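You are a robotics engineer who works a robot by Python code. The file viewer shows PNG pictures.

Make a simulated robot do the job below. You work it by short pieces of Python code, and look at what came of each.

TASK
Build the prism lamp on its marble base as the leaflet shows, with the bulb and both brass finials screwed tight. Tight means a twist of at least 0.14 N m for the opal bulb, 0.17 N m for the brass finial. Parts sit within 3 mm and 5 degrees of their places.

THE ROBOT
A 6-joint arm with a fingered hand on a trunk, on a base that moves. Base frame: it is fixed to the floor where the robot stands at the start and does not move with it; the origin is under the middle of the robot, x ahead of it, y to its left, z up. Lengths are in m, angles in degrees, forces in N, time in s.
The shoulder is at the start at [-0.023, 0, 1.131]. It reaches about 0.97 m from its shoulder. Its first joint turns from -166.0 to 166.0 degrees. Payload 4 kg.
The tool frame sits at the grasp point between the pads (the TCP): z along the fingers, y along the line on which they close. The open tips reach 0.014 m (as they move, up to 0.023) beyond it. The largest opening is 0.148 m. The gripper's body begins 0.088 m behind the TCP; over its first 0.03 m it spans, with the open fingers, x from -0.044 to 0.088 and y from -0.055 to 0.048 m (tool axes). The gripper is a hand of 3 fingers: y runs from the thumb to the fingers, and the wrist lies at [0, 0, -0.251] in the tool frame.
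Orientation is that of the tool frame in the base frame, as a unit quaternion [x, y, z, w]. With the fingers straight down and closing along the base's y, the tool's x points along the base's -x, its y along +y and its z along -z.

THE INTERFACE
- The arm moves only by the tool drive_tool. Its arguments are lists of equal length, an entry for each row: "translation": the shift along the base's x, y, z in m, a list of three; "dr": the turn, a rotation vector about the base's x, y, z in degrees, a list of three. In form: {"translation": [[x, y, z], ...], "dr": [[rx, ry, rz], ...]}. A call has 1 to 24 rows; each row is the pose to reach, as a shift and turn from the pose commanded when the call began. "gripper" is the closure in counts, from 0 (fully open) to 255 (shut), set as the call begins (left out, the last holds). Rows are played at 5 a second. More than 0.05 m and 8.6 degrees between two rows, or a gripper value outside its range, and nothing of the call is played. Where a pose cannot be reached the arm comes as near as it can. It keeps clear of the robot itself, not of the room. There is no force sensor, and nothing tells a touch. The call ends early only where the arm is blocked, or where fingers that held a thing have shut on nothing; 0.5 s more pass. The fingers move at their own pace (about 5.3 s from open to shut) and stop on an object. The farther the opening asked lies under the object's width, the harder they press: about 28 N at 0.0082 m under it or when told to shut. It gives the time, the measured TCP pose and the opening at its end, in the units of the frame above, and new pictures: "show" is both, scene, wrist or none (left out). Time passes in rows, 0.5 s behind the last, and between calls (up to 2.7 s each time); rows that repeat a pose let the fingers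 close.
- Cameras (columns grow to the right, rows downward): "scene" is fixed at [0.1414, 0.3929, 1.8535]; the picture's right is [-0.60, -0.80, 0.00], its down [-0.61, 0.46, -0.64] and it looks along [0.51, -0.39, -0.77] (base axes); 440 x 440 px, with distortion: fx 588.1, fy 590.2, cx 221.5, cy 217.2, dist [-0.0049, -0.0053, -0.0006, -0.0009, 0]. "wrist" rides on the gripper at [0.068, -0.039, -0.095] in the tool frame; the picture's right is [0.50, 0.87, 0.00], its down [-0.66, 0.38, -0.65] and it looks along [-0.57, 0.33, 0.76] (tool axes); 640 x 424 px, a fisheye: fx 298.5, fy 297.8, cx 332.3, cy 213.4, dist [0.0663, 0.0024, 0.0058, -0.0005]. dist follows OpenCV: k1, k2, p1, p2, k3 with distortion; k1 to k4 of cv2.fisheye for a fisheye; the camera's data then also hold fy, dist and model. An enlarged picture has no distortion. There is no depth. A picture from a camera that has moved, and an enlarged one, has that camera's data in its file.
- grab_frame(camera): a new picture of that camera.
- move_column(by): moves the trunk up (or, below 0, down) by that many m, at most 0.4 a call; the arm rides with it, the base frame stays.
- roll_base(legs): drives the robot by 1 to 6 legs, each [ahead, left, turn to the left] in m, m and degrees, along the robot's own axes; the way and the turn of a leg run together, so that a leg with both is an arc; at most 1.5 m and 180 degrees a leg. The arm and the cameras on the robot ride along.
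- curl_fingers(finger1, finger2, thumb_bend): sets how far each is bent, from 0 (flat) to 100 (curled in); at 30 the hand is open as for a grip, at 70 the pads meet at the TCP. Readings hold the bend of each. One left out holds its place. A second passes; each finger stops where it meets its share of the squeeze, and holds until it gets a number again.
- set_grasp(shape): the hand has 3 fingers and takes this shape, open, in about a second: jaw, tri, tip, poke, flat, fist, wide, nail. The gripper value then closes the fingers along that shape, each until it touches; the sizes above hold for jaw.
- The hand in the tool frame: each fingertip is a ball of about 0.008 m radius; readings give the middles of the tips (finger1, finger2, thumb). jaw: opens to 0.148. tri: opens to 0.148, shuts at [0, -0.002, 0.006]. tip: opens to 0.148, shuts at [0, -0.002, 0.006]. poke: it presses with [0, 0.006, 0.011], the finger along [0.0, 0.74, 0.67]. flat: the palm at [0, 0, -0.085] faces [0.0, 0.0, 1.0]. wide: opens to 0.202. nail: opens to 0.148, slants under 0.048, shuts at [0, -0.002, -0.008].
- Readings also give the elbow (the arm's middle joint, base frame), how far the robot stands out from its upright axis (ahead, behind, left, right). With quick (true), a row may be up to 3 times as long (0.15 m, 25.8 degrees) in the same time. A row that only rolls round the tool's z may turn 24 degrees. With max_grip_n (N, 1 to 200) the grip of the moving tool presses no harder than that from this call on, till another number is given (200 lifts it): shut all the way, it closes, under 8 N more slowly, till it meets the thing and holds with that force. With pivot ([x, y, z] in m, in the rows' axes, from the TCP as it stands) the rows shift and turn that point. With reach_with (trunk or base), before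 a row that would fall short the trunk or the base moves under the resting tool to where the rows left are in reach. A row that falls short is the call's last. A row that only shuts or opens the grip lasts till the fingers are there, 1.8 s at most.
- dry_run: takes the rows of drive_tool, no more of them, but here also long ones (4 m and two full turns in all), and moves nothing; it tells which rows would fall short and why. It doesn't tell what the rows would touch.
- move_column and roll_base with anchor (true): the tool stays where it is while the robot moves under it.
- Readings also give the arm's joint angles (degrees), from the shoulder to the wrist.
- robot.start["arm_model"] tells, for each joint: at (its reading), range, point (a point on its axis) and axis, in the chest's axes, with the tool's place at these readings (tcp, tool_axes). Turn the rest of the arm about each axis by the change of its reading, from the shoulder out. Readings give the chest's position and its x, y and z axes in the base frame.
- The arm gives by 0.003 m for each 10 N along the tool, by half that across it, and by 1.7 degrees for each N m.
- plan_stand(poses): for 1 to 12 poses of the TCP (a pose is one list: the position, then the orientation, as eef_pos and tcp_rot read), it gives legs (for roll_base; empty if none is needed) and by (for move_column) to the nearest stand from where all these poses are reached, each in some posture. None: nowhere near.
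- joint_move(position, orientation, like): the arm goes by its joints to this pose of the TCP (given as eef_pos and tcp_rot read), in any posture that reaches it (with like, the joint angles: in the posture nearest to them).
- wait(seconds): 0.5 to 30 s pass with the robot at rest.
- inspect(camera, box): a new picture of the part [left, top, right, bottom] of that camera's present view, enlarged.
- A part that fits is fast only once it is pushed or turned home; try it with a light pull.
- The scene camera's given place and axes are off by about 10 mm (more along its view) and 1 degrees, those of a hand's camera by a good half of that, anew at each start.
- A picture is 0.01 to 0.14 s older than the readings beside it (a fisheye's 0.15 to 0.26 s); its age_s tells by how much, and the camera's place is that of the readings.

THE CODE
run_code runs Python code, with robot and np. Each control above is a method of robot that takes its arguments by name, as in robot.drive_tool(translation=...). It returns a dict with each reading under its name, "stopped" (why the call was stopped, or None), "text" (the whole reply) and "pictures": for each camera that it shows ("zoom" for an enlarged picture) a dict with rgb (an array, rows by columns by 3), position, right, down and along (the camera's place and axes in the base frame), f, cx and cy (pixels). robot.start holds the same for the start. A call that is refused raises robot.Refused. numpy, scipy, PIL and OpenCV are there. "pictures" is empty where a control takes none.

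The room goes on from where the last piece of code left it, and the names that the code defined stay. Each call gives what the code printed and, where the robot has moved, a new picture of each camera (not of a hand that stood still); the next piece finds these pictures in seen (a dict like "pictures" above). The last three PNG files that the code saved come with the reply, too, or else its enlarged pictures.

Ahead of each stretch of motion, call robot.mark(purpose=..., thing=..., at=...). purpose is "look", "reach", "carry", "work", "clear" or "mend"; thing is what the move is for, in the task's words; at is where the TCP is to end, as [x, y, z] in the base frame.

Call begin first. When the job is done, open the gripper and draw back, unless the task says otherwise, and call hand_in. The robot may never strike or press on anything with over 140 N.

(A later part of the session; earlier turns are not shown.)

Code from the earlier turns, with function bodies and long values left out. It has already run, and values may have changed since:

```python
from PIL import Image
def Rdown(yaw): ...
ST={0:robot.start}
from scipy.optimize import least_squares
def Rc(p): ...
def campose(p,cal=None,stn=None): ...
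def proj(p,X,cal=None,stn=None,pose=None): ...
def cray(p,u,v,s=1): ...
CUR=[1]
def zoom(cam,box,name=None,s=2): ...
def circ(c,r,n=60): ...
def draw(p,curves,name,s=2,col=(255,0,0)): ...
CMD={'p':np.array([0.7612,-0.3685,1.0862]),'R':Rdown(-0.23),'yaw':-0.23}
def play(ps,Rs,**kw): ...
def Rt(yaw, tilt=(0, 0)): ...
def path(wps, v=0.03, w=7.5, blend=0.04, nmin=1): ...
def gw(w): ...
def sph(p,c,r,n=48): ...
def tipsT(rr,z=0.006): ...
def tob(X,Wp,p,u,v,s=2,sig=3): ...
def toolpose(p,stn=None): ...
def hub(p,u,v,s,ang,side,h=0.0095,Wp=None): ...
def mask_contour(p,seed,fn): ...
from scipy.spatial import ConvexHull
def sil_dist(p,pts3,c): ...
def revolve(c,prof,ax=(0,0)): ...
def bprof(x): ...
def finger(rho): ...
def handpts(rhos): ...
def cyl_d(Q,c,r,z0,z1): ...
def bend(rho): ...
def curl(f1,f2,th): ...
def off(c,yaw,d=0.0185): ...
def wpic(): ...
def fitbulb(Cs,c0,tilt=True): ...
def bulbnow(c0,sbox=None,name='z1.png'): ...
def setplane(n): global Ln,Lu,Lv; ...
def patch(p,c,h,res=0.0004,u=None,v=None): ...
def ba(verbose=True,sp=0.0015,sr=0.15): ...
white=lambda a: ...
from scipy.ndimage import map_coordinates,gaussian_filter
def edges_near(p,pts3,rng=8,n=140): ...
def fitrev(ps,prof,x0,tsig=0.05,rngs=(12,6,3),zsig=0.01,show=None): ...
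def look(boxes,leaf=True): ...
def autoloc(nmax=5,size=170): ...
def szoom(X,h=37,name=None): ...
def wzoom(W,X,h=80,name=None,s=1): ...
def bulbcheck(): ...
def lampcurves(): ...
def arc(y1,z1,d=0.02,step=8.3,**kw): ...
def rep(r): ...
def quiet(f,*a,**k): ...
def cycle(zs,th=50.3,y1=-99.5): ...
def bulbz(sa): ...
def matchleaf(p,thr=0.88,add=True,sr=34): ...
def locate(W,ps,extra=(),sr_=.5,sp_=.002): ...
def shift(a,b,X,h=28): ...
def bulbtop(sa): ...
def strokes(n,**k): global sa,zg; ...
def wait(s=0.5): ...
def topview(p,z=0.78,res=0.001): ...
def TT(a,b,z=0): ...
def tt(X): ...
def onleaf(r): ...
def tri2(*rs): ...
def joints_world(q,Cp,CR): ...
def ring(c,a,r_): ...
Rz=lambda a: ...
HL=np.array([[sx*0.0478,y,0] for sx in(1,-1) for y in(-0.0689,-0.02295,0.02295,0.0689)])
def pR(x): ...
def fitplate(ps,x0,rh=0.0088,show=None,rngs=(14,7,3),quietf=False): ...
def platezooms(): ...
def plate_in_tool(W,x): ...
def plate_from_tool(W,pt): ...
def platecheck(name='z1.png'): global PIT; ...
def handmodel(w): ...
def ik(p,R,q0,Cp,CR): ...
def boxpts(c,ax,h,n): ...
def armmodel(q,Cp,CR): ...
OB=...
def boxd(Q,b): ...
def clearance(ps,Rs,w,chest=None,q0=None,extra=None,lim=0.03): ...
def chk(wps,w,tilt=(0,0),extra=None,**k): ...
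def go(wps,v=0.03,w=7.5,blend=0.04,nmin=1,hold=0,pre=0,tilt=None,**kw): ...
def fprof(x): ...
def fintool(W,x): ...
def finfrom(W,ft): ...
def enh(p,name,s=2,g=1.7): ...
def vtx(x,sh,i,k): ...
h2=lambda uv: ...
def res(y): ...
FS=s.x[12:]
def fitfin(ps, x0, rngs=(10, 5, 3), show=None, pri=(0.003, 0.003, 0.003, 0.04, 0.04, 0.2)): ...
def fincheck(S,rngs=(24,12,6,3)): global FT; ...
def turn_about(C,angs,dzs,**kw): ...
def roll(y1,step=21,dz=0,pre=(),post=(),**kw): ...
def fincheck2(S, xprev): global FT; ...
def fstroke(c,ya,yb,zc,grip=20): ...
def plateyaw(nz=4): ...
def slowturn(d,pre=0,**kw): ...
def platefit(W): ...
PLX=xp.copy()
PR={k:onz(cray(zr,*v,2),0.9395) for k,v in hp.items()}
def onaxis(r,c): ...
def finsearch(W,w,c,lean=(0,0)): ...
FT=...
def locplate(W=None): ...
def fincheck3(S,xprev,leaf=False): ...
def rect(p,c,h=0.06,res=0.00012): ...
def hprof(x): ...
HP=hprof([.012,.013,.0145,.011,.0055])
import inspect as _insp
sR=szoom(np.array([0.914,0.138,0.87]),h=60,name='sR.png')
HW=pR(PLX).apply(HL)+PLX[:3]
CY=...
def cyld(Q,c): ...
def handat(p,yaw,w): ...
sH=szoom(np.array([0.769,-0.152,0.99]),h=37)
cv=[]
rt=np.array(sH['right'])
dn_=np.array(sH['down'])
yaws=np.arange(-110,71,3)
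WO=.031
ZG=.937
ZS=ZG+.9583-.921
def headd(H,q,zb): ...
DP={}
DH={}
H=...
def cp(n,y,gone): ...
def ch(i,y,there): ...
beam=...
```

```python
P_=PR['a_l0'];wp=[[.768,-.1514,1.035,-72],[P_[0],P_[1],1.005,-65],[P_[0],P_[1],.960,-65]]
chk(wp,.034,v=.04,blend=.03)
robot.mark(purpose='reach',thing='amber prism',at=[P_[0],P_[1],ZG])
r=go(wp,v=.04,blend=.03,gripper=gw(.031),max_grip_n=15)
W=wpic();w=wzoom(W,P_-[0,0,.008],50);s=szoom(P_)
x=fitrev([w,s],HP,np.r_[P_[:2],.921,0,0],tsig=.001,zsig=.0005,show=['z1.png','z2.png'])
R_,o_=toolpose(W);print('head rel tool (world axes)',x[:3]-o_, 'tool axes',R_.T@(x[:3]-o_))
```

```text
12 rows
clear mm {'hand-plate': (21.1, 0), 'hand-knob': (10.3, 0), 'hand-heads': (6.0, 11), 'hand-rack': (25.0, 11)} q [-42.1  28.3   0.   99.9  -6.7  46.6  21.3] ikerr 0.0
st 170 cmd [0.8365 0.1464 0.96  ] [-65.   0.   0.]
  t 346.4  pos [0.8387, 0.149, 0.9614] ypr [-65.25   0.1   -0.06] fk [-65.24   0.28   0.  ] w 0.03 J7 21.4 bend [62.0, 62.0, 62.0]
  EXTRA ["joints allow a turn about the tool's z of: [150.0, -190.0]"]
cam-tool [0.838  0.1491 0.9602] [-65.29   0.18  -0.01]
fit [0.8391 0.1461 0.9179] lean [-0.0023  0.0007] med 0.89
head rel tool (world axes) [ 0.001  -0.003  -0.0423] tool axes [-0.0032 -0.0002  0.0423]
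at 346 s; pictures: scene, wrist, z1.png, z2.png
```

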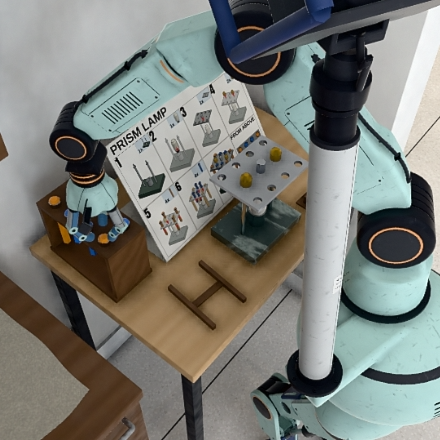

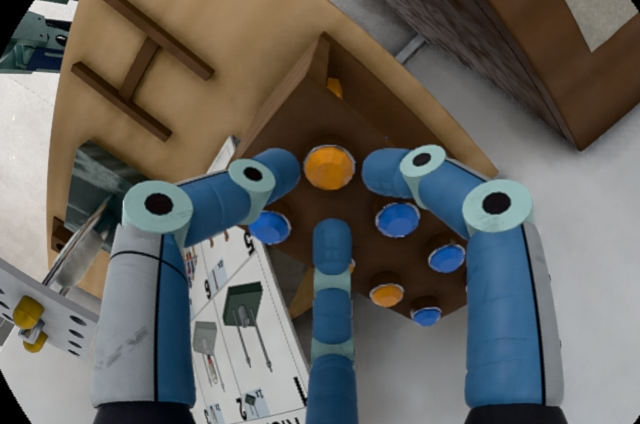

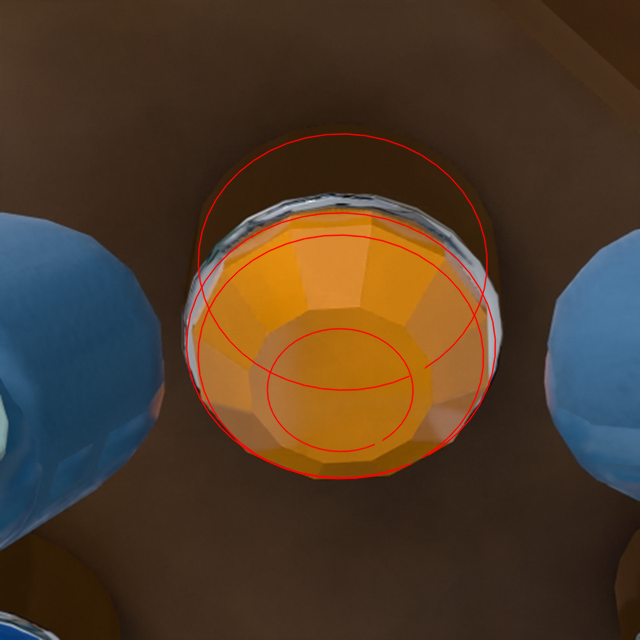

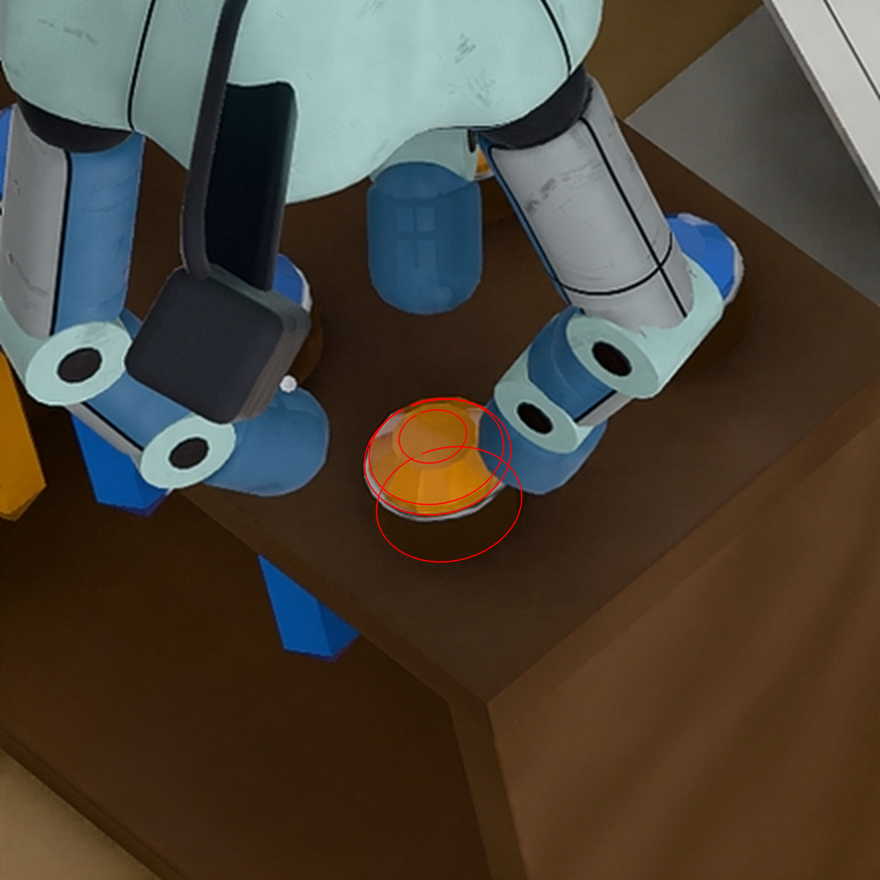

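```python
W2_=wpic();print('diff',np.abs(W2_['rgb'].astype(float)-W['rgb']).mean(),W.get('age_s'),W2_.get('age_s'))
W,psw=autoloc()
w=wzoom(W,P_-[0,0,.008],50)
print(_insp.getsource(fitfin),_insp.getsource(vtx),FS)
cv=[revolve(np.r_[q[:2],.921],[h_],[0,0]) for q in PR.values() for h_ in HP]
draw(w,cv,'z1.png',1)
wb=zoom('wrist',[355,195,495,335]);draw(wb,cv,'z2.png',1)
draw(s,cv,'z3.png',2)
```

```text
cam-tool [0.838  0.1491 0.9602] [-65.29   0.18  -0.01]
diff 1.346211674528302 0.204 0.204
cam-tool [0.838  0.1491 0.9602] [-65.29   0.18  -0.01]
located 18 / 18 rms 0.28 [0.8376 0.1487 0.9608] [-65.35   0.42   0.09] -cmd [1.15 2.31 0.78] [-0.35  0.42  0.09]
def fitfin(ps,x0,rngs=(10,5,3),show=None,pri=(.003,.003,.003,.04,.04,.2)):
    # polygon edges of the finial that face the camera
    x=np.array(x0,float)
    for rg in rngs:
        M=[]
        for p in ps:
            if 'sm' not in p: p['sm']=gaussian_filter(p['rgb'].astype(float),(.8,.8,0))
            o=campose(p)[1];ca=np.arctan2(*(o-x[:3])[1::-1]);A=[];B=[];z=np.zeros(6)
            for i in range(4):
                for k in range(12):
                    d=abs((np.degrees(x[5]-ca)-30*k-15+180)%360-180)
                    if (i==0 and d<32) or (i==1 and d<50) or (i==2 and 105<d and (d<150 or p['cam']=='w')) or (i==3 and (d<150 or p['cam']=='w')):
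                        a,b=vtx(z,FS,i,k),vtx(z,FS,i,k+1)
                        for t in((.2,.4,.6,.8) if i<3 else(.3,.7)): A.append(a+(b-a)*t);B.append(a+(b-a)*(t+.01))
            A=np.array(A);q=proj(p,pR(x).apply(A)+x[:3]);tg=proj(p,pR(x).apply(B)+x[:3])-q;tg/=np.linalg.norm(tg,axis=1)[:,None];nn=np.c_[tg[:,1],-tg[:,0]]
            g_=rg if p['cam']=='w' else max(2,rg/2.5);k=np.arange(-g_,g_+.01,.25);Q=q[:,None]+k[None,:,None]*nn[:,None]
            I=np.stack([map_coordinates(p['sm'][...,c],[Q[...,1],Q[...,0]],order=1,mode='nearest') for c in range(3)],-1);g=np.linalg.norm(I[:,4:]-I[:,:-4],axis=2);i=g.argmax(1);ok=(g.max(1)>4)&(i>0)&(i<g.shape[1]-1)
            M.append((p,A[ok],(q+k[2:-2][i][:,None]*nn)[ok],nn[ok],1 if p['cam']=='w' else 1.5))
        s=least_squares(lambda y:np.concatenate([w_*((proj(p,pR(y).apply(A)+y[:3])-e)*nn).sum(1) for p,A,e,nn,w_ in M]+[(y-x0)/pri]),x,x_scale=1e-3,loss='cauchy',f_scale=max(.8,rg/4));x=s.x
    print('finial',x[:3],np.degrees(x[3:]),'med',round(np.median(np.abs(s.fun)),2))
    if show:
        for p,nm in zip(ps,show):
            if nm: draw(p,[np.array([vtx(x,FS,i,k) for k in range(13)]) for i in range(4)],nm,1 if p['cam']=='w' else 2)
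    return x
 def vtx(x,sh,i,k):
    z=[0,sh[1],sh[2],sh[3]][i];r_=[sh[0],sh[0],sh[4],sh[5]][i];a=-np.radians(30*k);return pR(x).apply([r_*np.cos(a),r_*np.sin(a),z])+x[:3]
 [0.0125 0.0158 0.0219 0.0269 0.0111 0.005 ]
at 346 s; pictures: z1.png, z2.png, z3.png
```

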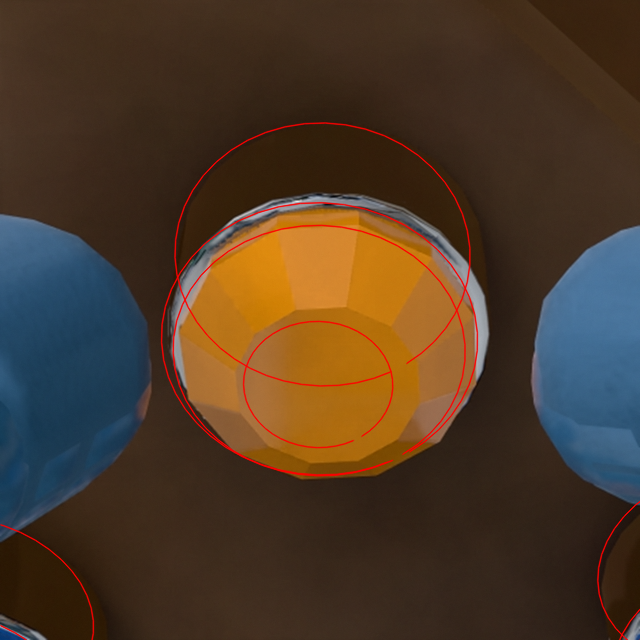

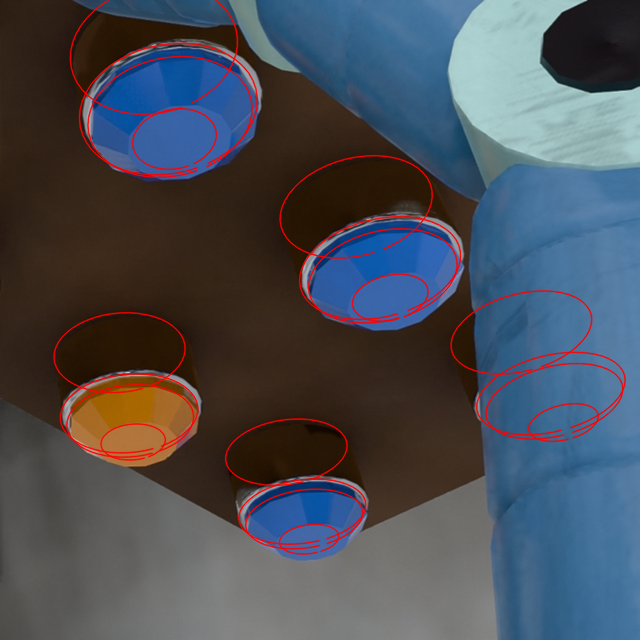

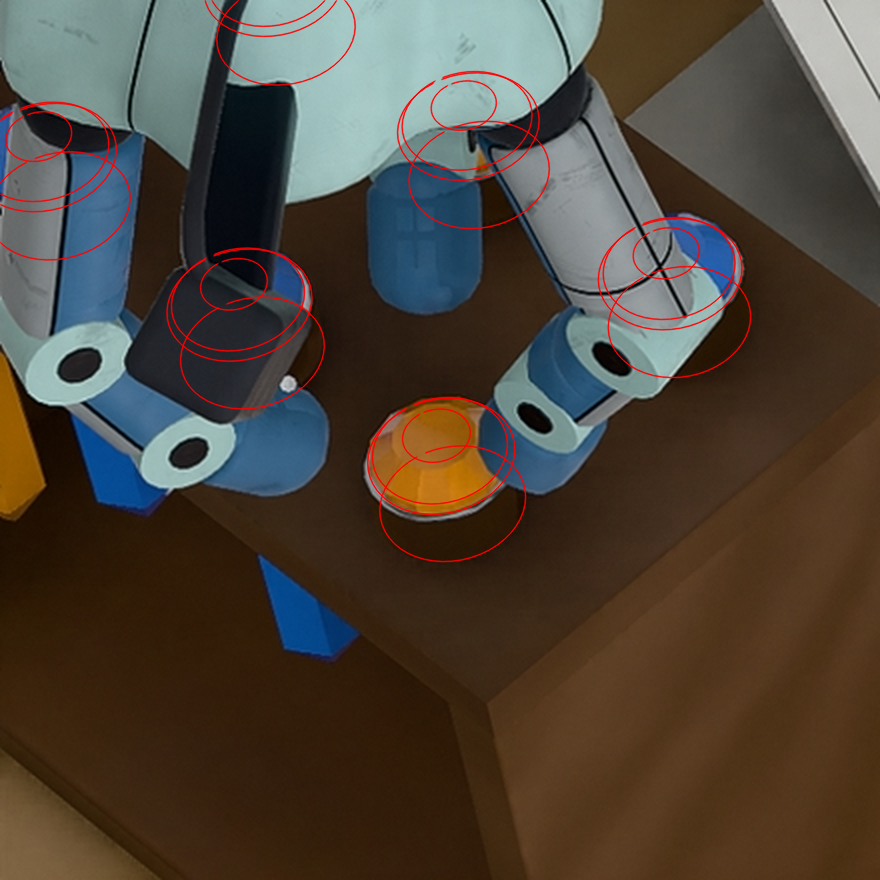

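```python
HS=np.array([.012,.0125,.0112,.0145,.0067,.0185])  # rim r,z ; lower 12-gon r,z ; top 12-gon r,z
def headpts(sh):
    a=np.radians(np.arange(12)*30);b=np.radians(np.arange(36)*10)
    return [np.c_[sh[0]*np.cos(b),sh[0]*np.sin(b),np.full(36,sh[1])],np.c_[sh[2]*np.cos(a),sh[2]*np.sin(a),np.full(12,sh[3])],np.c_[sh[4]*np.cos(a),sh[4]*np.sin(a),np.full(12,sh[5])]]
def findedge(p,q,nn,rg,thr=3):
    if 'sm' not in p: p['sm']=gaussian_filter(p['rgb'].astype(float),(.8,.8,0))
    k=np.arange(-rg,rg+.01,.25);Q=q[:,None]+k[None,:,None]*nn[:,None]
    I=np.stack([map_coordinates(p['sm'][...,c],[Q[...,1],Q[...,0]],order=1,mode='nearest') for c in range(3)],-1);g=np.linalg.norm(I[:,4:]-I[:,:-4],axis=2);i=g.argmax(1)
    h,w=p['rgb'].shape[:2];ok=(g.max(1)>thr)&(i>0)&(i<g.shape[1]-1)&(q[:,0]>2)&(q[:,1]>2)&(q[:,0]<w-3)&(q[:,1]<h-3)
    return q+k[2:-2][i][:,None]*nn,ok
def headobs(p,x,sh,rg):
    V=np.vstack(headpts(sh));uv=proj(p,pR(x).apply(V)+x[:3]);hv=ConvexHull(uv).vertices
    E={(a,b) for a,b in zip(hv,np.roll(hv,-1))}|{(48+k,48+(k+1)%12) for k in range(12)}
    I=np.array([(a,b,t) for a,b in E for t in((.5,) if max(a,b)<36 else (.25,.5,.75))]);a=I[:,0].astype(int);b=I[:,1].astype(int);t=I[:,2:]
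    q=uv[a]*(1-t)+uv[b]*t;tg=uv[b]-uv[a];tg/=np.linalg.norm(tg,axis=1)[:,None];nn=np.c_[tg[:,1],-tg[:,0]];e,ok=findedge(p,q,nn,rg,2)
    return p,a[ok],b[ok],t[ok],e[ok],nn[ok]
def headres(o,x,sh):
    p,a,b,t,e,nn=o;uv=proj(p,pR(x).apply(np.vstack(headpts(sh)))+x[:3]);return ((uv[a]*(1-t)+uv[b]*t-e)*nn).sum(1)
def headcv(x,sh=None): return [pR(x).apply(np.r_[c,c[:1]])+x[:3] for c in headpts(HS if sh is None else sh)]
# phase from hand-picked top vertices
tv_=np.array([(293,310),(346,307),(392,326),(417,361),(416,405),(390,441),(345,462),(298,461),(259,441),(237,407),(236,366),(256,331)])
def onzp(p,u,v,z):
    o,d=cray(p,u,v,1);return o+d*(z-o[2])/d[2]
Q=np.array([onzp(w,u,v,.9395) for u,v in tv_]);c=Q.mean(0);an=np.degrees(np.arctan2(*(Q-c)[:,1::-1].T))%30;print(c,np.hypot(*(Q-c)[:,:2].T).mean(),an)
ph=np.radians(np.median(an));names=list(PR);XH={n:np.r_[PR[n][:2]+(c[:2]-PR['a_l0'][:2])*(n=='a_l0'),.921,0,0,ph] for n in names}
views={n:[sR] for n in names};views['a_l0'].append(w)
for n in('b_l1','b_l2','a_l3','a_r2','b_r3'):
    if n!='a_l3': views[n].append(wb)
sh=HS.copy()
for rg in(8,5,3,3):
    O=[(i,headobs(p,XH[n],sh,rg if p['cam']=='w' else max(2,rg/2.5))) for i,n in enumerate(names) for p in views[n]]
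    def un(y): return [np.r_[y[6+3*i:8+3*i],.921,0,0,y[8+3*i]] for i in range(8)]
    y0=np.r_[sh,np.concatenate([XH[n][[0,1,5]] for n in names])]
    so=least_squares(lambda y:np.concatenate([headres(o,un(y)[i],y[:6]) for i,o in O]+[(y[8::3]-ph)/.1,(y[:6]-HS)/.002]),y0,x_scale=1e-3,loss='cauchy',f_scale=max(.7,rg/4));sh=so.x[:6];XH=dict(zip(names,un(so.x)))
print(sh,np.median(abs(so.fun)))
for n in names: print(n,XH[n][:2],np.round((XH[n][:2]-PR[n][:2])*1e3,1),round(np.degrees(XH[n][5]),1))
cv=[c for n in names for c in headcv(XH[n],sh)]
draw(w,cv,'z1.png',1);draw(wb,cv,'z2.png',1)
def tipcv(p,P,yaw,wd):
    a=np.linspace(0,2*np.pi,24);H=handat(P,yaw,wd)[[44,89,134]];return [q[:3]+.0085*(np.cos(a)[:,None]*np.array(p['right'])+np.sin(a)[:,None]*np.array(p['down'])) for q in H]
draw(s,tipcv(s,toolpose(W)[1],-65.3,.030),'z3.png',2)
```

```text
[0.8368 0.1467 0.9395] 0.006921504033246945 [12.4164 10.1636 10.0443 11.873  10.6356  9.5131  6.9061  7.3821  8.9574 10.0723  8.9993  9.9637]
[0.0123 0.0109 0.0115 0.0138 0.007  0.0178] 0.245244229215815
b_r0 [0.8489 0.096 ] [ 1.6 -0.3] 10.3
a_r1 [0.8975 0.1071] [ 1.8 -0.3] 11.1
a_r2 [0.9462 0.1181] [ 2.2 -0.3] 11.5
b_r3 [0.9948 0.1293] [ 2.7 -0.4] 12.0
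a_l0 [0.8374 0.1466] [0.9 0.2] 12.8
b_l1 [0.8861 0.1577] [1.7 0. ] 12.1
b_l2 [0.9348 0.1688] [2.3 0.1] 13.1
a_l3 [0.9833 0.1799] [ 2.5 -0.3] 11.2
at 346 s; pictures: z1.png, z2.png, z3.png
```

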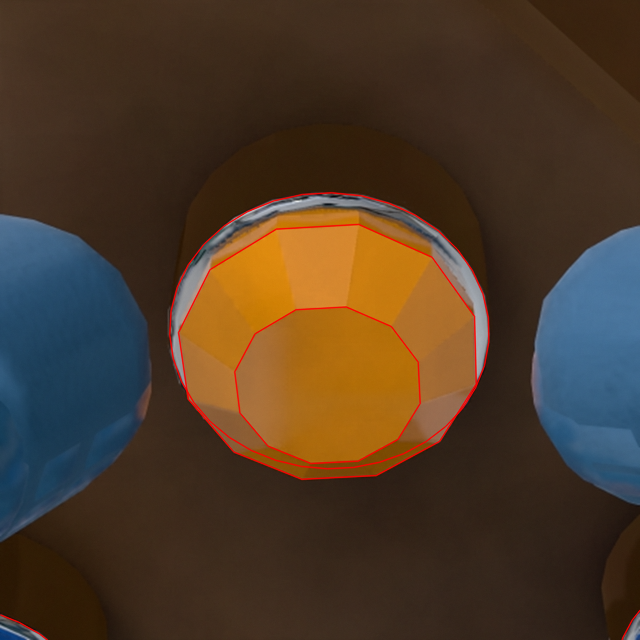

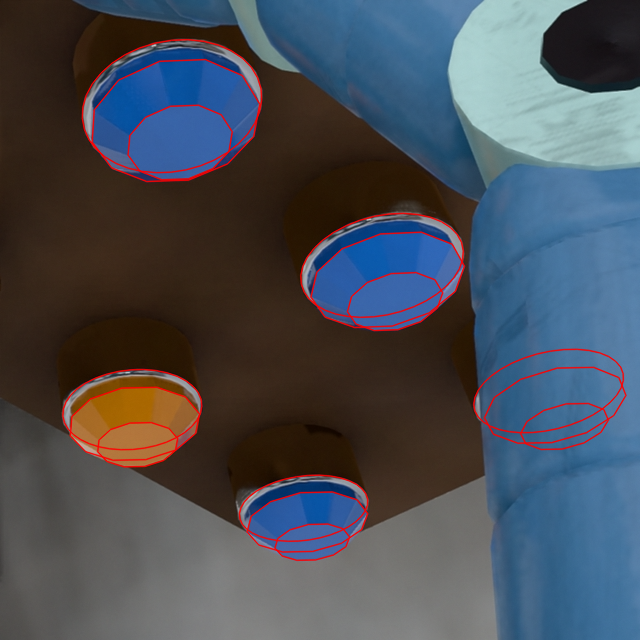

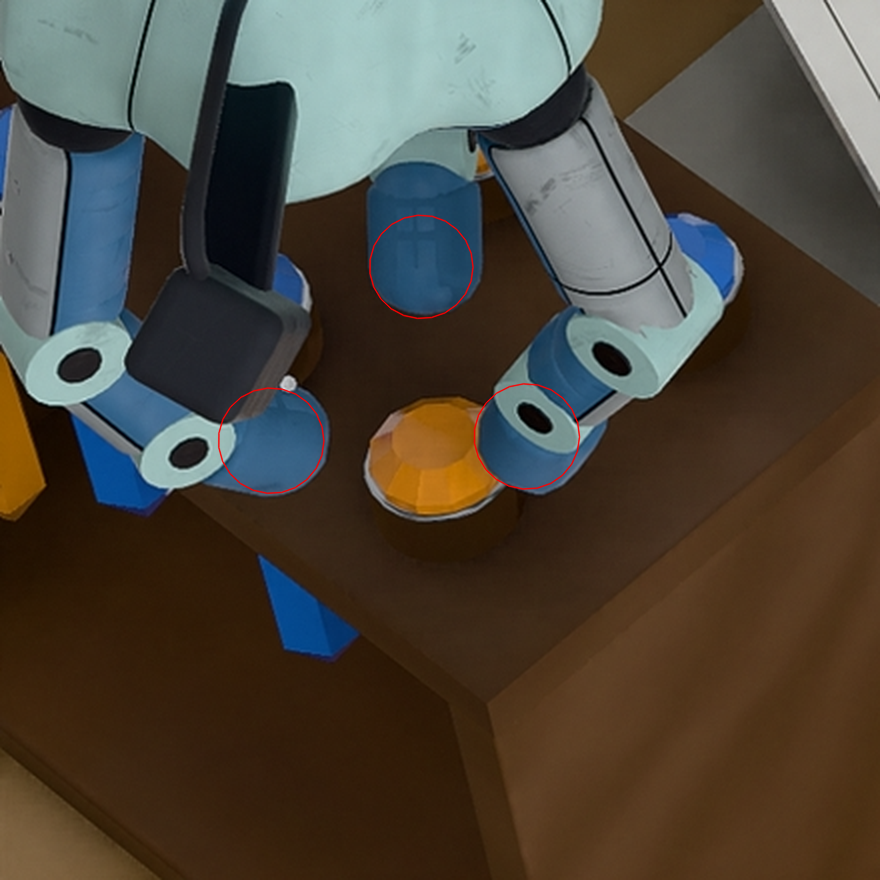

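```python
HS=sh.copy()
for n in names: PR[n][:2]=XH[n][:2]
def fithead(ps,x0,rngs=(24,12,6,3,3),pri=(.003,.003,.0005,.002,.002,.2),show=None):
    x=np.array(x0,float)
    for rg in rngs:
        O=[headobs(p,x,HS,rg if p['cam']=='w' else max(2,rg/2.5)) for p in ps]
        so=least_squares(lambda y:np.concatenate([headres(o,y,HS) for o in O]+[(y-x0)/pri*3]),x,x_scale=1e-3,loss='cauchy',f_scale=max(.7,rg/4));x=so.x
    print('head',x[:3],np.degrees(x[3:]).round(2),'med',round(np.median(abs(so.fun)),2))
    if show:
        for p,nm in zip(ps,show): draw(p,headcv(x),nm,1 if p['cam']=='w' else 2)
    return x
def headrel(n):
    W=wpic();R_,o_=toolpose(W);X=np.r_[PR[n][:2],.921];w=wzoom(W,X+[0,0,.012],55)
    x=fithead([w],np.r_[X,0,0,np.radians(12)],pri=(.003,.003,.002,.002,.002,.2),show=['z1.png']);print('head-tool mm',np.round((x[:3]-o_)*1e3,2));return W,x
ZG=.9357
r=go([[.8366,.1449,ZG,-65]],v=.012)
W,x=headrel('a_l0');s=szoom(PR['a_l0'],name='z2.png')
```

```text
st 171 cmd [0.8366 0.1449 0.9357] [-65.   0.   0.]
  t 347.6  pos [0.8393, 0.1462, 0.9341] ypr [-65.25   0.1   -0.06] fk [-65.35   0.22  -0.05] w 0.0297 J7 21.4 bend [62.0, 62.0, 62.0]
  EXTRA ["joints allow a turn about the tool's z of: [150.0, -190.0]"]
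cam-tool [0.8395 0.1461 0.9333] [-65.28   0.27  -0.11]
head [0.8389 0.147  0.9186] [-0.01 -0.   12.87] med 0.29
head-tool mm [ -0.61   0.88 -14.71]
at 348 s; pictures: scene, wrist, z1.png, z2.png
```

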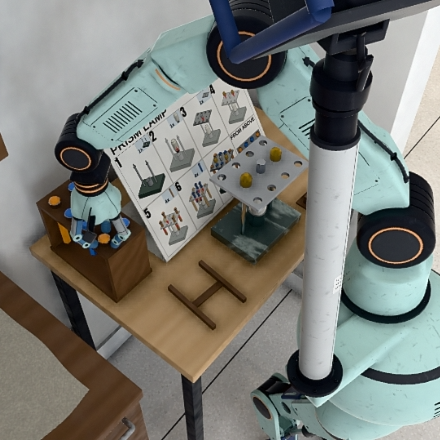

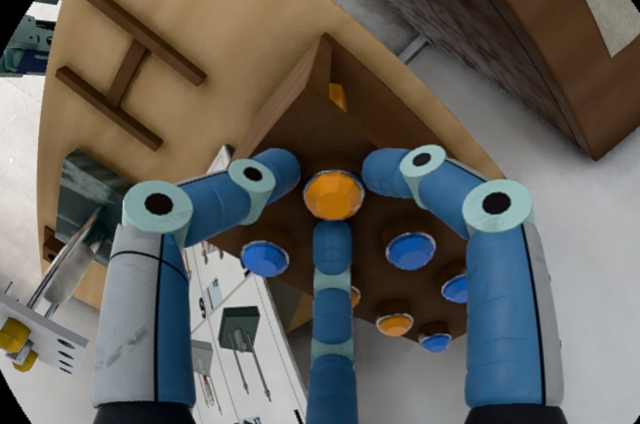

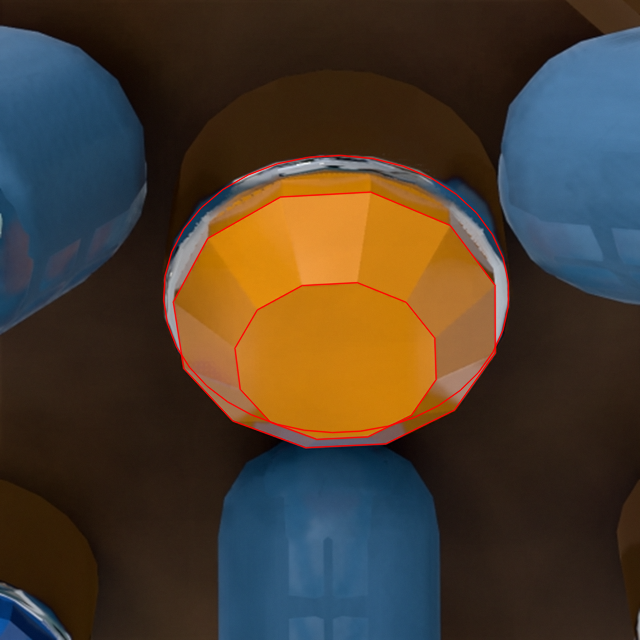

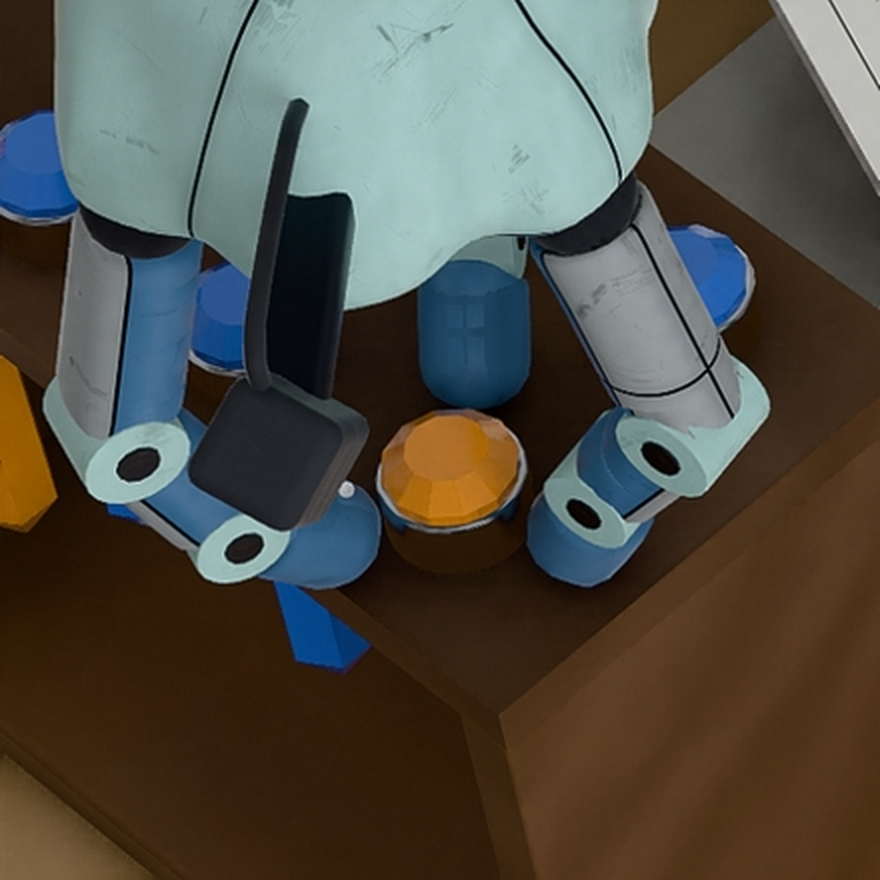

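```python
r=go([[.8363,.1454,ZG,-65]],gripper=255,max_grip_n=15,hold=2)
W,x=headrel('a_l0');print(r['fingertips'])
robot.mark(purpose='carry',thing='amber prism',at=[HW[0,0],HW[0,1],.9735])
r=go([[.8363,.1454,1.095,-65]],v=.016)
W=wpic();R_,o_=toolpose(W);w=zoom('wrist',[255,80,405,230],'z2.png',1);s=szoom(o_-[0,0,.08],h=45,name='z3.png')
```

```text
st 172 cmd [0.8363 0.1454 0.9357] [-65.   0.   0.]
  t 349.0  pos [0.8394, 0.1461, 0.9344] ypr [-64.84   0.25  -0.03] fk [-64.85   0.3    0.  ] w 0.0198 J7 21.0 bend [65.0, 65.0, 65.0]
  EXTRA ["joints allow a turn about the tool's z of: [150.0, -190.0]"]
cam-tool [0.8377 0.1465 0.9338] [-64.78   0.25  -0.07]
head [0.8382 0.1467 0.9198] [-0.01  0.01 15.4 ] med 0.26
head-tool mm [  0.52   0.24 -13.99]
[[0.0151, 0.0111, 0.0062], [-0.0153, 0.0091, 0.0051], [0.0002, -0.0162, 0.0065]]
st 173 cmd [0.8363 0.1454 1.095 ] [-65.   0.   0.]
  t 351.8  pos [0.8372, 0.144, 1.0963] ypr [-64.84   0.25  -0.03] fk [-64.88   0.19  -0.06] w 0.0198 J7 20.1 bend [65.0, 66.0, 65.0]
  EXTRA ["joints allow a turn about the tool's z of: [150.0, -190.0]"]
cam-tool [0.8361 0.1468 1.0936] [-64.79   0.28   0.11]
at 352 s; pictures: scene, wrist, z1.png, z2.png, z3.png
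```

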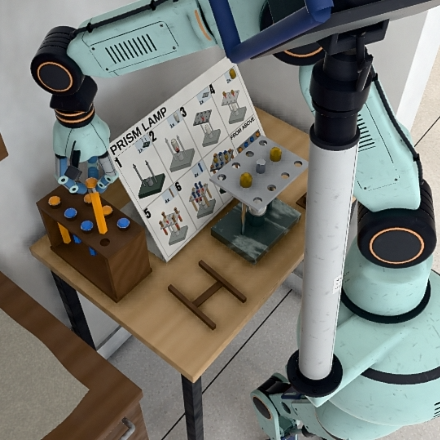

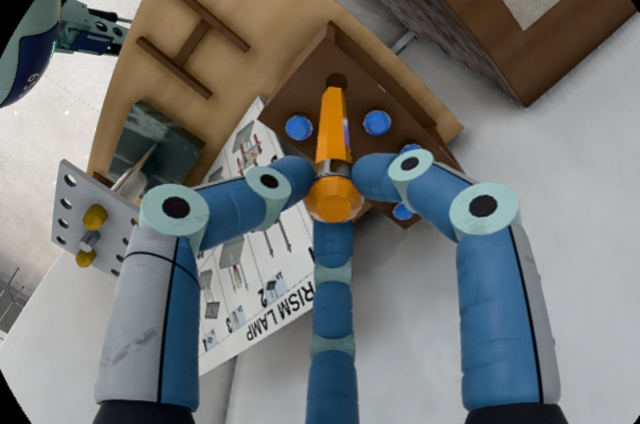

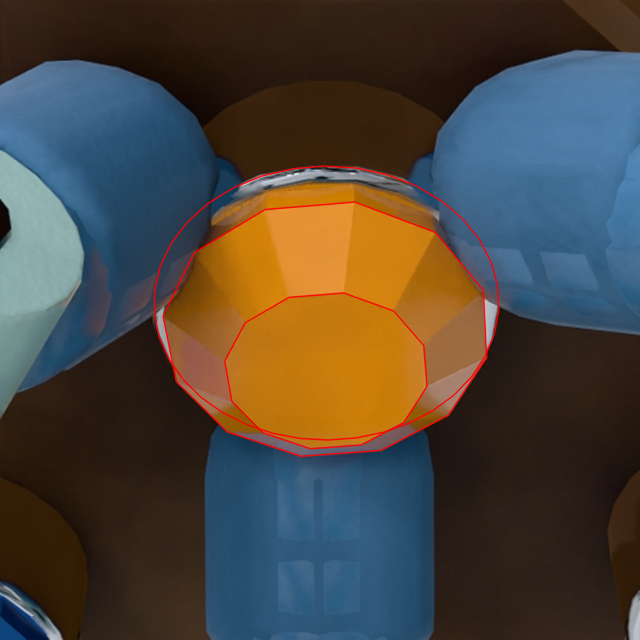

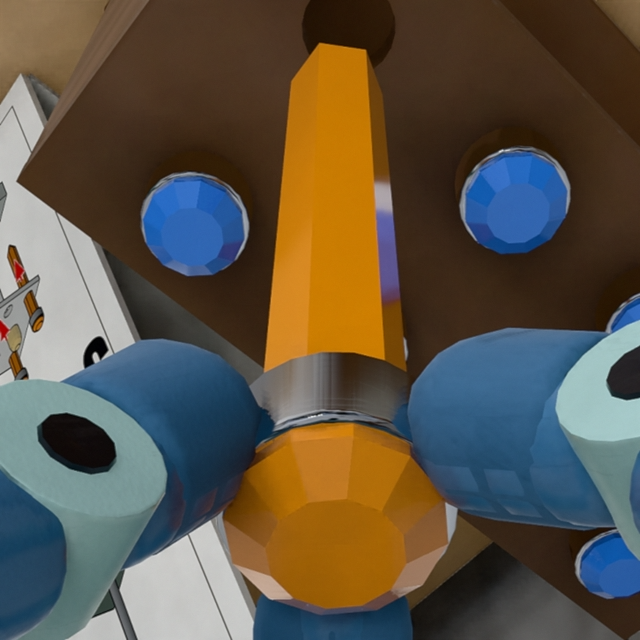

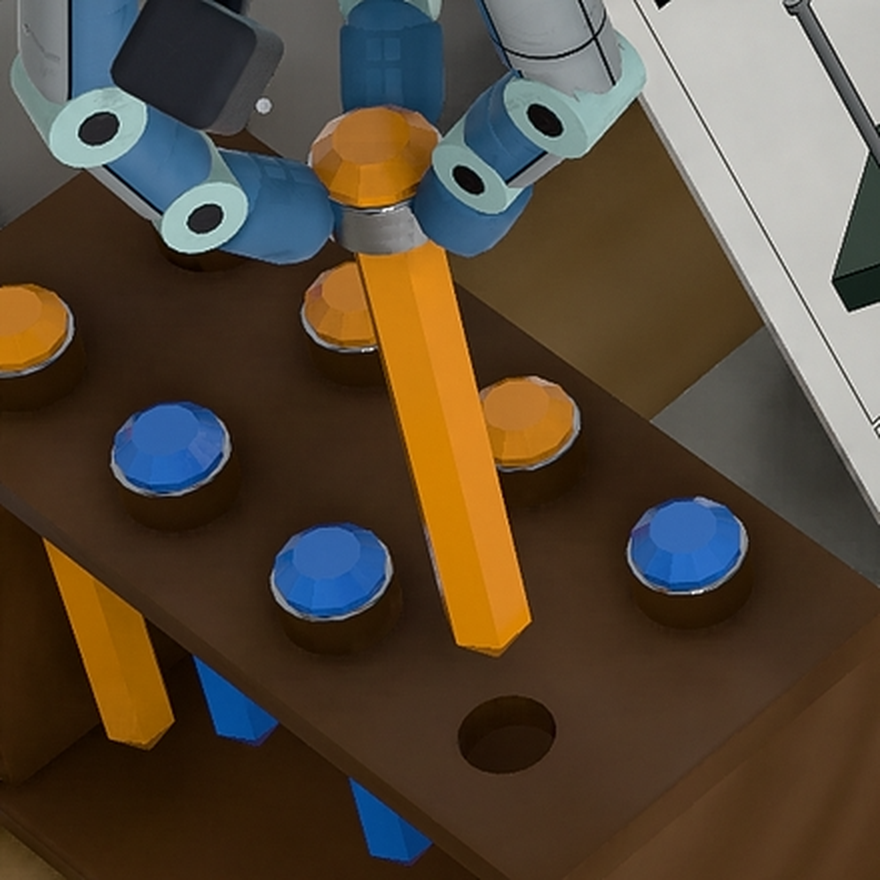

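```python
W,psw=autoloc();R_,o_=toolpose(W)
def shaftV(sp):
    a=np.radians(np.arange(6)*60);ring=lambda z:np.c_[sp[0]*np.cos(a),sp[0]*np.sin(a),np.full(6,z)]
    return np.vstack([ring(-.02),ring(-sp[1]),[[0,0,-sp[2]]]])
def shaftobs(p,x,sp,rg,zmin=None):
    V=pR(x).apply(shaftV(sp))+x[:3];uv=proj(p,V);hv=ConvexHull(uv).vertices;I=[]
    for a,b in zip(hv,np.roll(hv,-1)):
        if max(a,b)<6: continue
        I+=[(a,b,t) for t in(np.linspace(.03,.97,20) if min(a,b)<6 else(.25,.5,.75))]
    o=campose(p)[1];d=(o-x[:3])[:2];d/=np.linalg.norm(d)
    for k in range(6):
        e=pR(x).apply([np.cos(k*np.pi/3),np.sin(k*np.pi/3),0])[:2]
        if e@d>.7 and rg<=6: I+=[(k,k+6,t) for t in np.linspace(.05,.95,8)]
    I=np.array(I);a=I[:,0].astype(int);b=I[:,1].astype(int);t=I[:,2:]
    X=V[a]*(1-t)+V[b]*t;q=proj(p,X);tg=uv[b]-uv[a];tg/=np.linalg.norm(tg,axis=1)[:,None];nn=np.c_[tg[:,1],-tg[:,0]];e,ok=findedge(p,q,nn,rg,2)
    if zmin is not None: ok&=X[:,2]>zmin
    return p,a[ok],b[ok],t[ok],e[ok],nn[ok]
def shaftres(o,x,sp):
    p,a,b,t,e,nn=o;V=pR(x).apply(shaftV(sp))+x[:3];return ((proj(p,V[a]*(1-t)+V[b]*t)-e)*nn).sum(1)
def shaftcv(x,sp):
    V=pR(x).apply(shaftV(sp))+x[:3];return [V[[k,k+6,12]] for k in range(6)]+[V[[6,7,8,9,10,11,6]]]
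x=np.r_[o_+[.0005,.0002,-.014],0,0,np.radians(15.4+30)]
for nm,uv in(('tip',(497,657)),('v1',(492,653)),('v2',(531,621))):
    o,d=cray(s,uv[0],uv[1],2);t_=((x[:2]-o[:2])@d[:2])/(d[:2]@d[:2]);print(nm,o+d*t_-x[:3])
sp=np.array([.008,.125,.137])
draw(w,headcv(x)+shaftcv(x,sp),'z1.png',1);draw(s,headcv(x)+shaftcv(x,sp),'z2.png',2)
```

```text
cam-tool [0.8361 0.1468 1.0936] [-64.79   0.28   0.11]
located 34 / 34 rms 0.31 [0.8342 0.1449 1.094 ] [-64.82   0.25  -0.02] -cmd [-2.06 -0.46 -0.99] [ 0.18  0.25 -0.02]
tip [ 0.0001  0.0004 -0.132 ]
v1 [ 0.0004  0.0011 -0.1304]
v2 [-0.0026 -0.0071 -0.1234]
at 352 s; pictures: z1.png, z2.png
```

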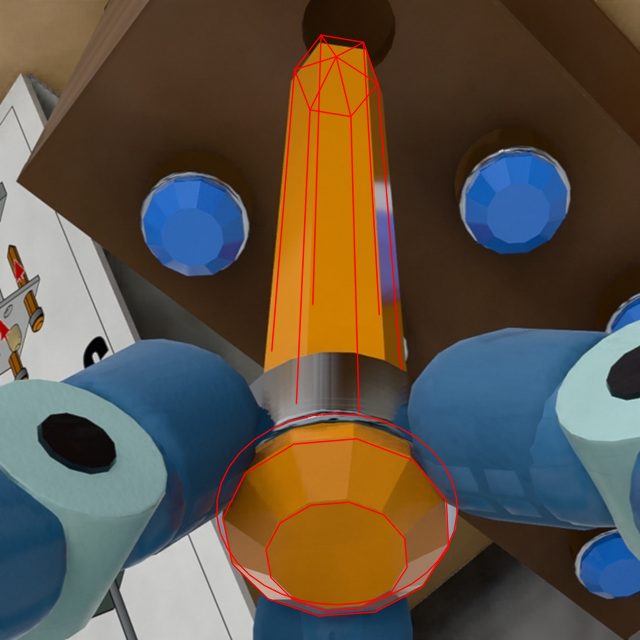

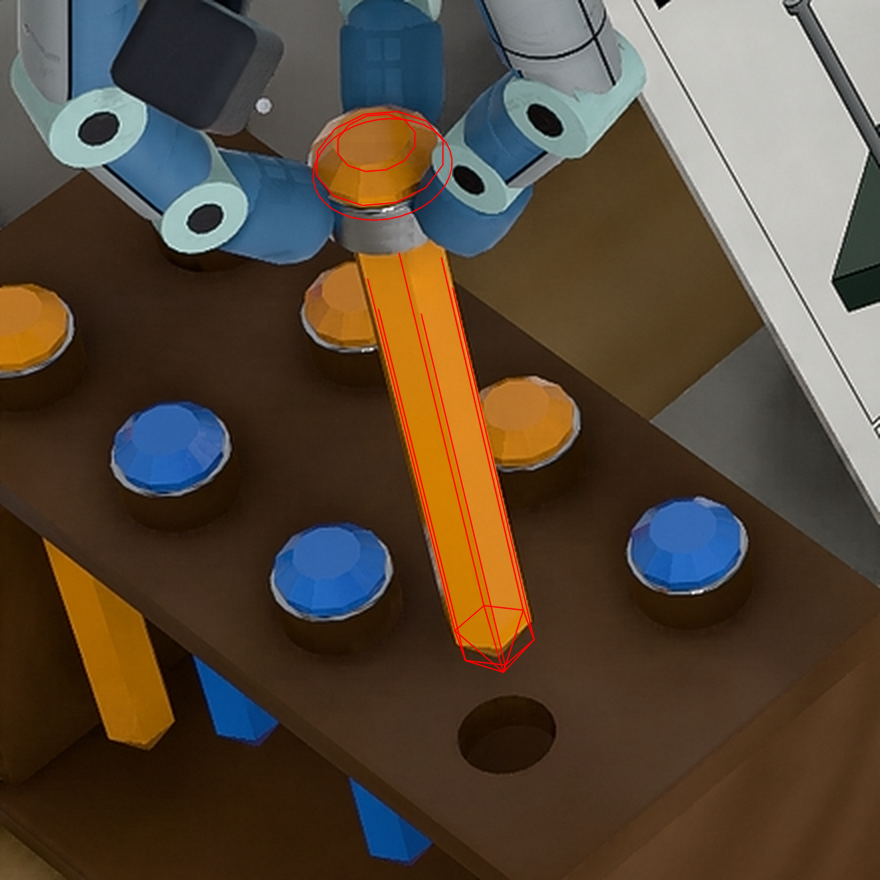

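```python
EXA=np.c_[np.zeros(15),np.zeros(15),np.linspace(.01,.143,15),np.full(15,.0085)]
h=HW[0];wp=[[.8363,.135,1.135,-63],[h[0]-.001,h[1],1.145,-36],[h[0]-.001,h[1],1.115,-36]]
chk(wp,.021,extra=EXA,v=.035,blend=.03)
r=go(wp,v=.035,blend=.03,hold=1)
W,psw=autoloc();xq=platefit(W);R_,o_=toolpose(W)
w=zoom('wrist',[255,70,415,230]);wt=zoom('wrist',[295,55,375,135]);s=szoom(o_-[0,0,.08],h=45);st_=szoom(h+[0,0,.01],h=37)
x=np.r_[o_+[.0005,.0002,-.014],0,0,np.radians(15.4+30+29)];sp=np.array([.0083,.122,.134])
cv=headcv(x)+shaftcv(x,sp)+[circ(q,.00905) for q in HW]
draw(wt,cv,'z1.png',1);draw(s,cv,'z2.png',2)
```

```text
15 rows
clear mm {'held-heads': (16.5, 0), 'held-plate': (5.2, 14), 'held-fin1': (26.8, 14)} q [ 10.2  -1.    0.  112.7   1.5  61.1 -65. ] ikerr 0.0
st 174 cmd [ 0.8401 -0.2575  1.115 ] [-36.   0.   0.]
  t 355.2  pos [0.8433, -0.2608, 1.1162] ypr [-36.11   0.18  -0.18] fk [-36.11   0.1   -0.2 ] w 0.0199 J7 -65.3 bend [65.0, 66.0, 65.0]
  EXTRA ["joints allow a turn about the tool's z of: [230.0, -100.0]"]
cam-tool [ 0.8407 -0.2586  1.1148] [-36.03   0.18  -0.29]
located 43 / 43 rms 0.32 [ 0.8402 -0.259   1.1189] [-36.11   0.15  -0.31] -cmd [ 0.06 -1.49  3.89] [-0.11  0.15 -0.31]
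plate [ 0.78   -0.1999  0.9581] lean/yaw [ 0.302  -0.039  12.0685] dr 0.09 n 261 med 0.26
at 355 s; pictures: scene, wrist, z1.png, z2.png
```

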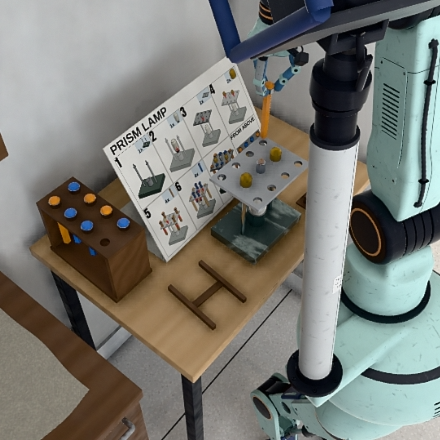

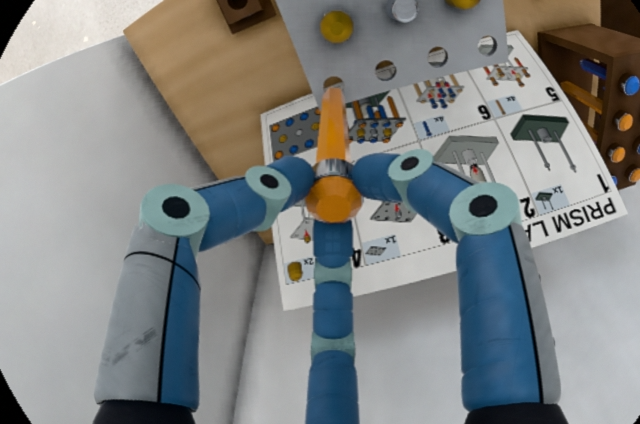

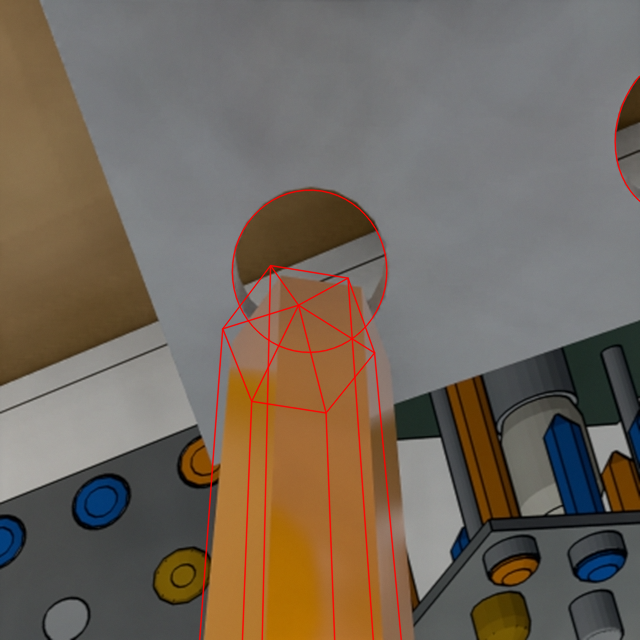

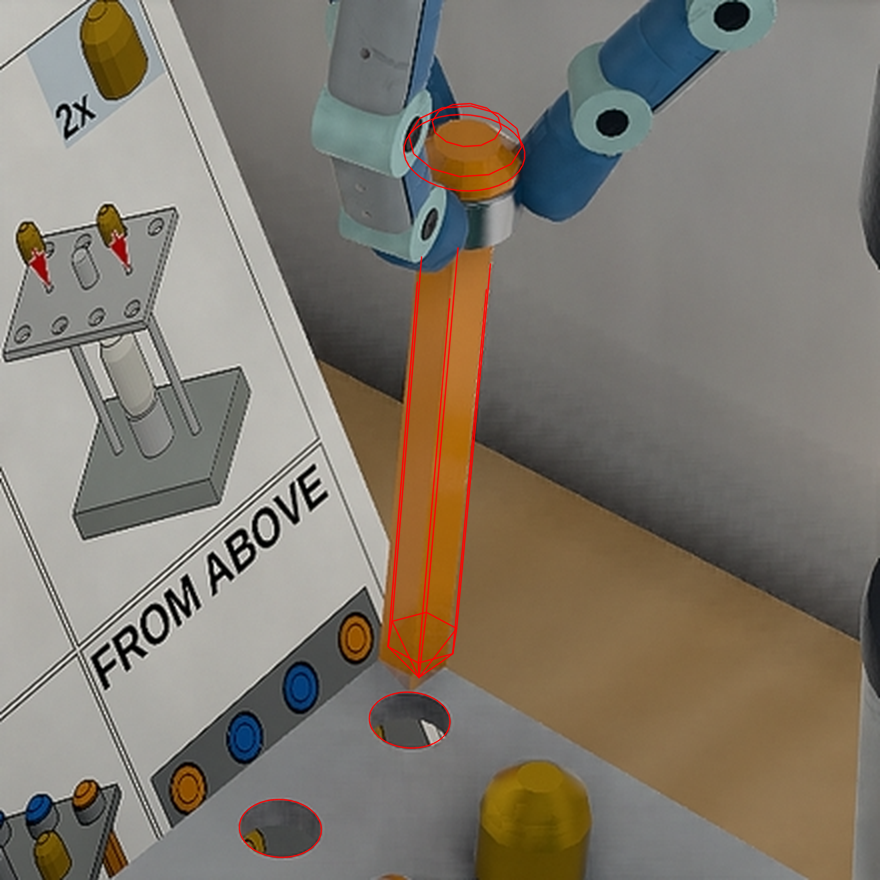

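```python
def fitprism(ws,ss,x0,sp0,d0,free=False,rngs=(20,10,5,3,3)):
    y0=np.r_[x0,sp0,d0];y=y0.copy();pri=np.r_[.002,.002,.001,.03,.03,.2,[.002,.01,.01] if free else [1e-5]*3,.0005,.0005,.0015];pad=lambda y:y[:6]+np.r_[y[9:],0,0,0]
    for rg in rngs:
        A=[headobs(ws[0],y[:6],HS,min(rg,6))];B=[shaftobs(p,y[:6],y[6:9],rg*(.5 if i==0 and rg>5 else 1)) for i,p in enumerate(ws)];C=[shaftobs(p,pad(y),y[6:9],max(2,rg/4)) for p in ss];D=[headobs(p,pad(y),HS,2) for p in ss[:1]]
        so=least_squares(lambda y:np.concatenate([headres(o,y[:6],HS) for o in A]+[shaftres(o,y[:6],y[6:9]) for o in B]+[1.5*shaftres(o,pad(y),y[6:9]) for o in C]+[headres(o,pad(y),HS) for o in D]+[(y-y0)/pri*2]),y,x_scale=1e-3,loss='cauchy',f_scale=max(.7,rg/5));y=so.x
    X=pad(y);tip=pR(X).apply([0,0,-y[8]])+X[:3]
    print('prism',X[:3],'lean/yaw',np.degrees(X[3:]).round(2),'shape',y[6:9],'d',np.round(y[9:]*1e3,2),'tip',tip,'med',round(np.median(abs(so.fun)),2))
    hc=[circ(q,.00905) for q in HW]
    draw(ws[-1],headcv(y[:6])+shaftcv(y[:6],y[6:9])+hc,'z1.png',1)
    if ss: draw(ss[0],headcv(X)+shaftcv(X,y[6:9])+hc,'z2.png',2)
    return y,X,tip
y,X,tip=fitprism([w,wt],[s,st_],x,sp,[0,0,-.0035],free=True)
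print('head-hole',(X[:3]-h)*1e3,'tip-hole',(tip-h)*1e3)
print(pR(xq).apply(HL[0])+xq[:3]-h)
```

```text
prism [ 0.8403 -0.2587  1.1013] lean/yaw [-0.83 -0.42 75.46] shape [0.0087 0.122  0.136 ] d [-0.12 -0.19 -3.53] tip [ 0.8423 -0.2577  0.9653] med 0.26
head-hole [ -0.8074  -1.2085 142.9453] tip-hole [ 1.1553 -0.2057  6.9468]
[ 0.      0.0002 -0.0006]
at 355 s; pictures: z1.png, z2.png
```

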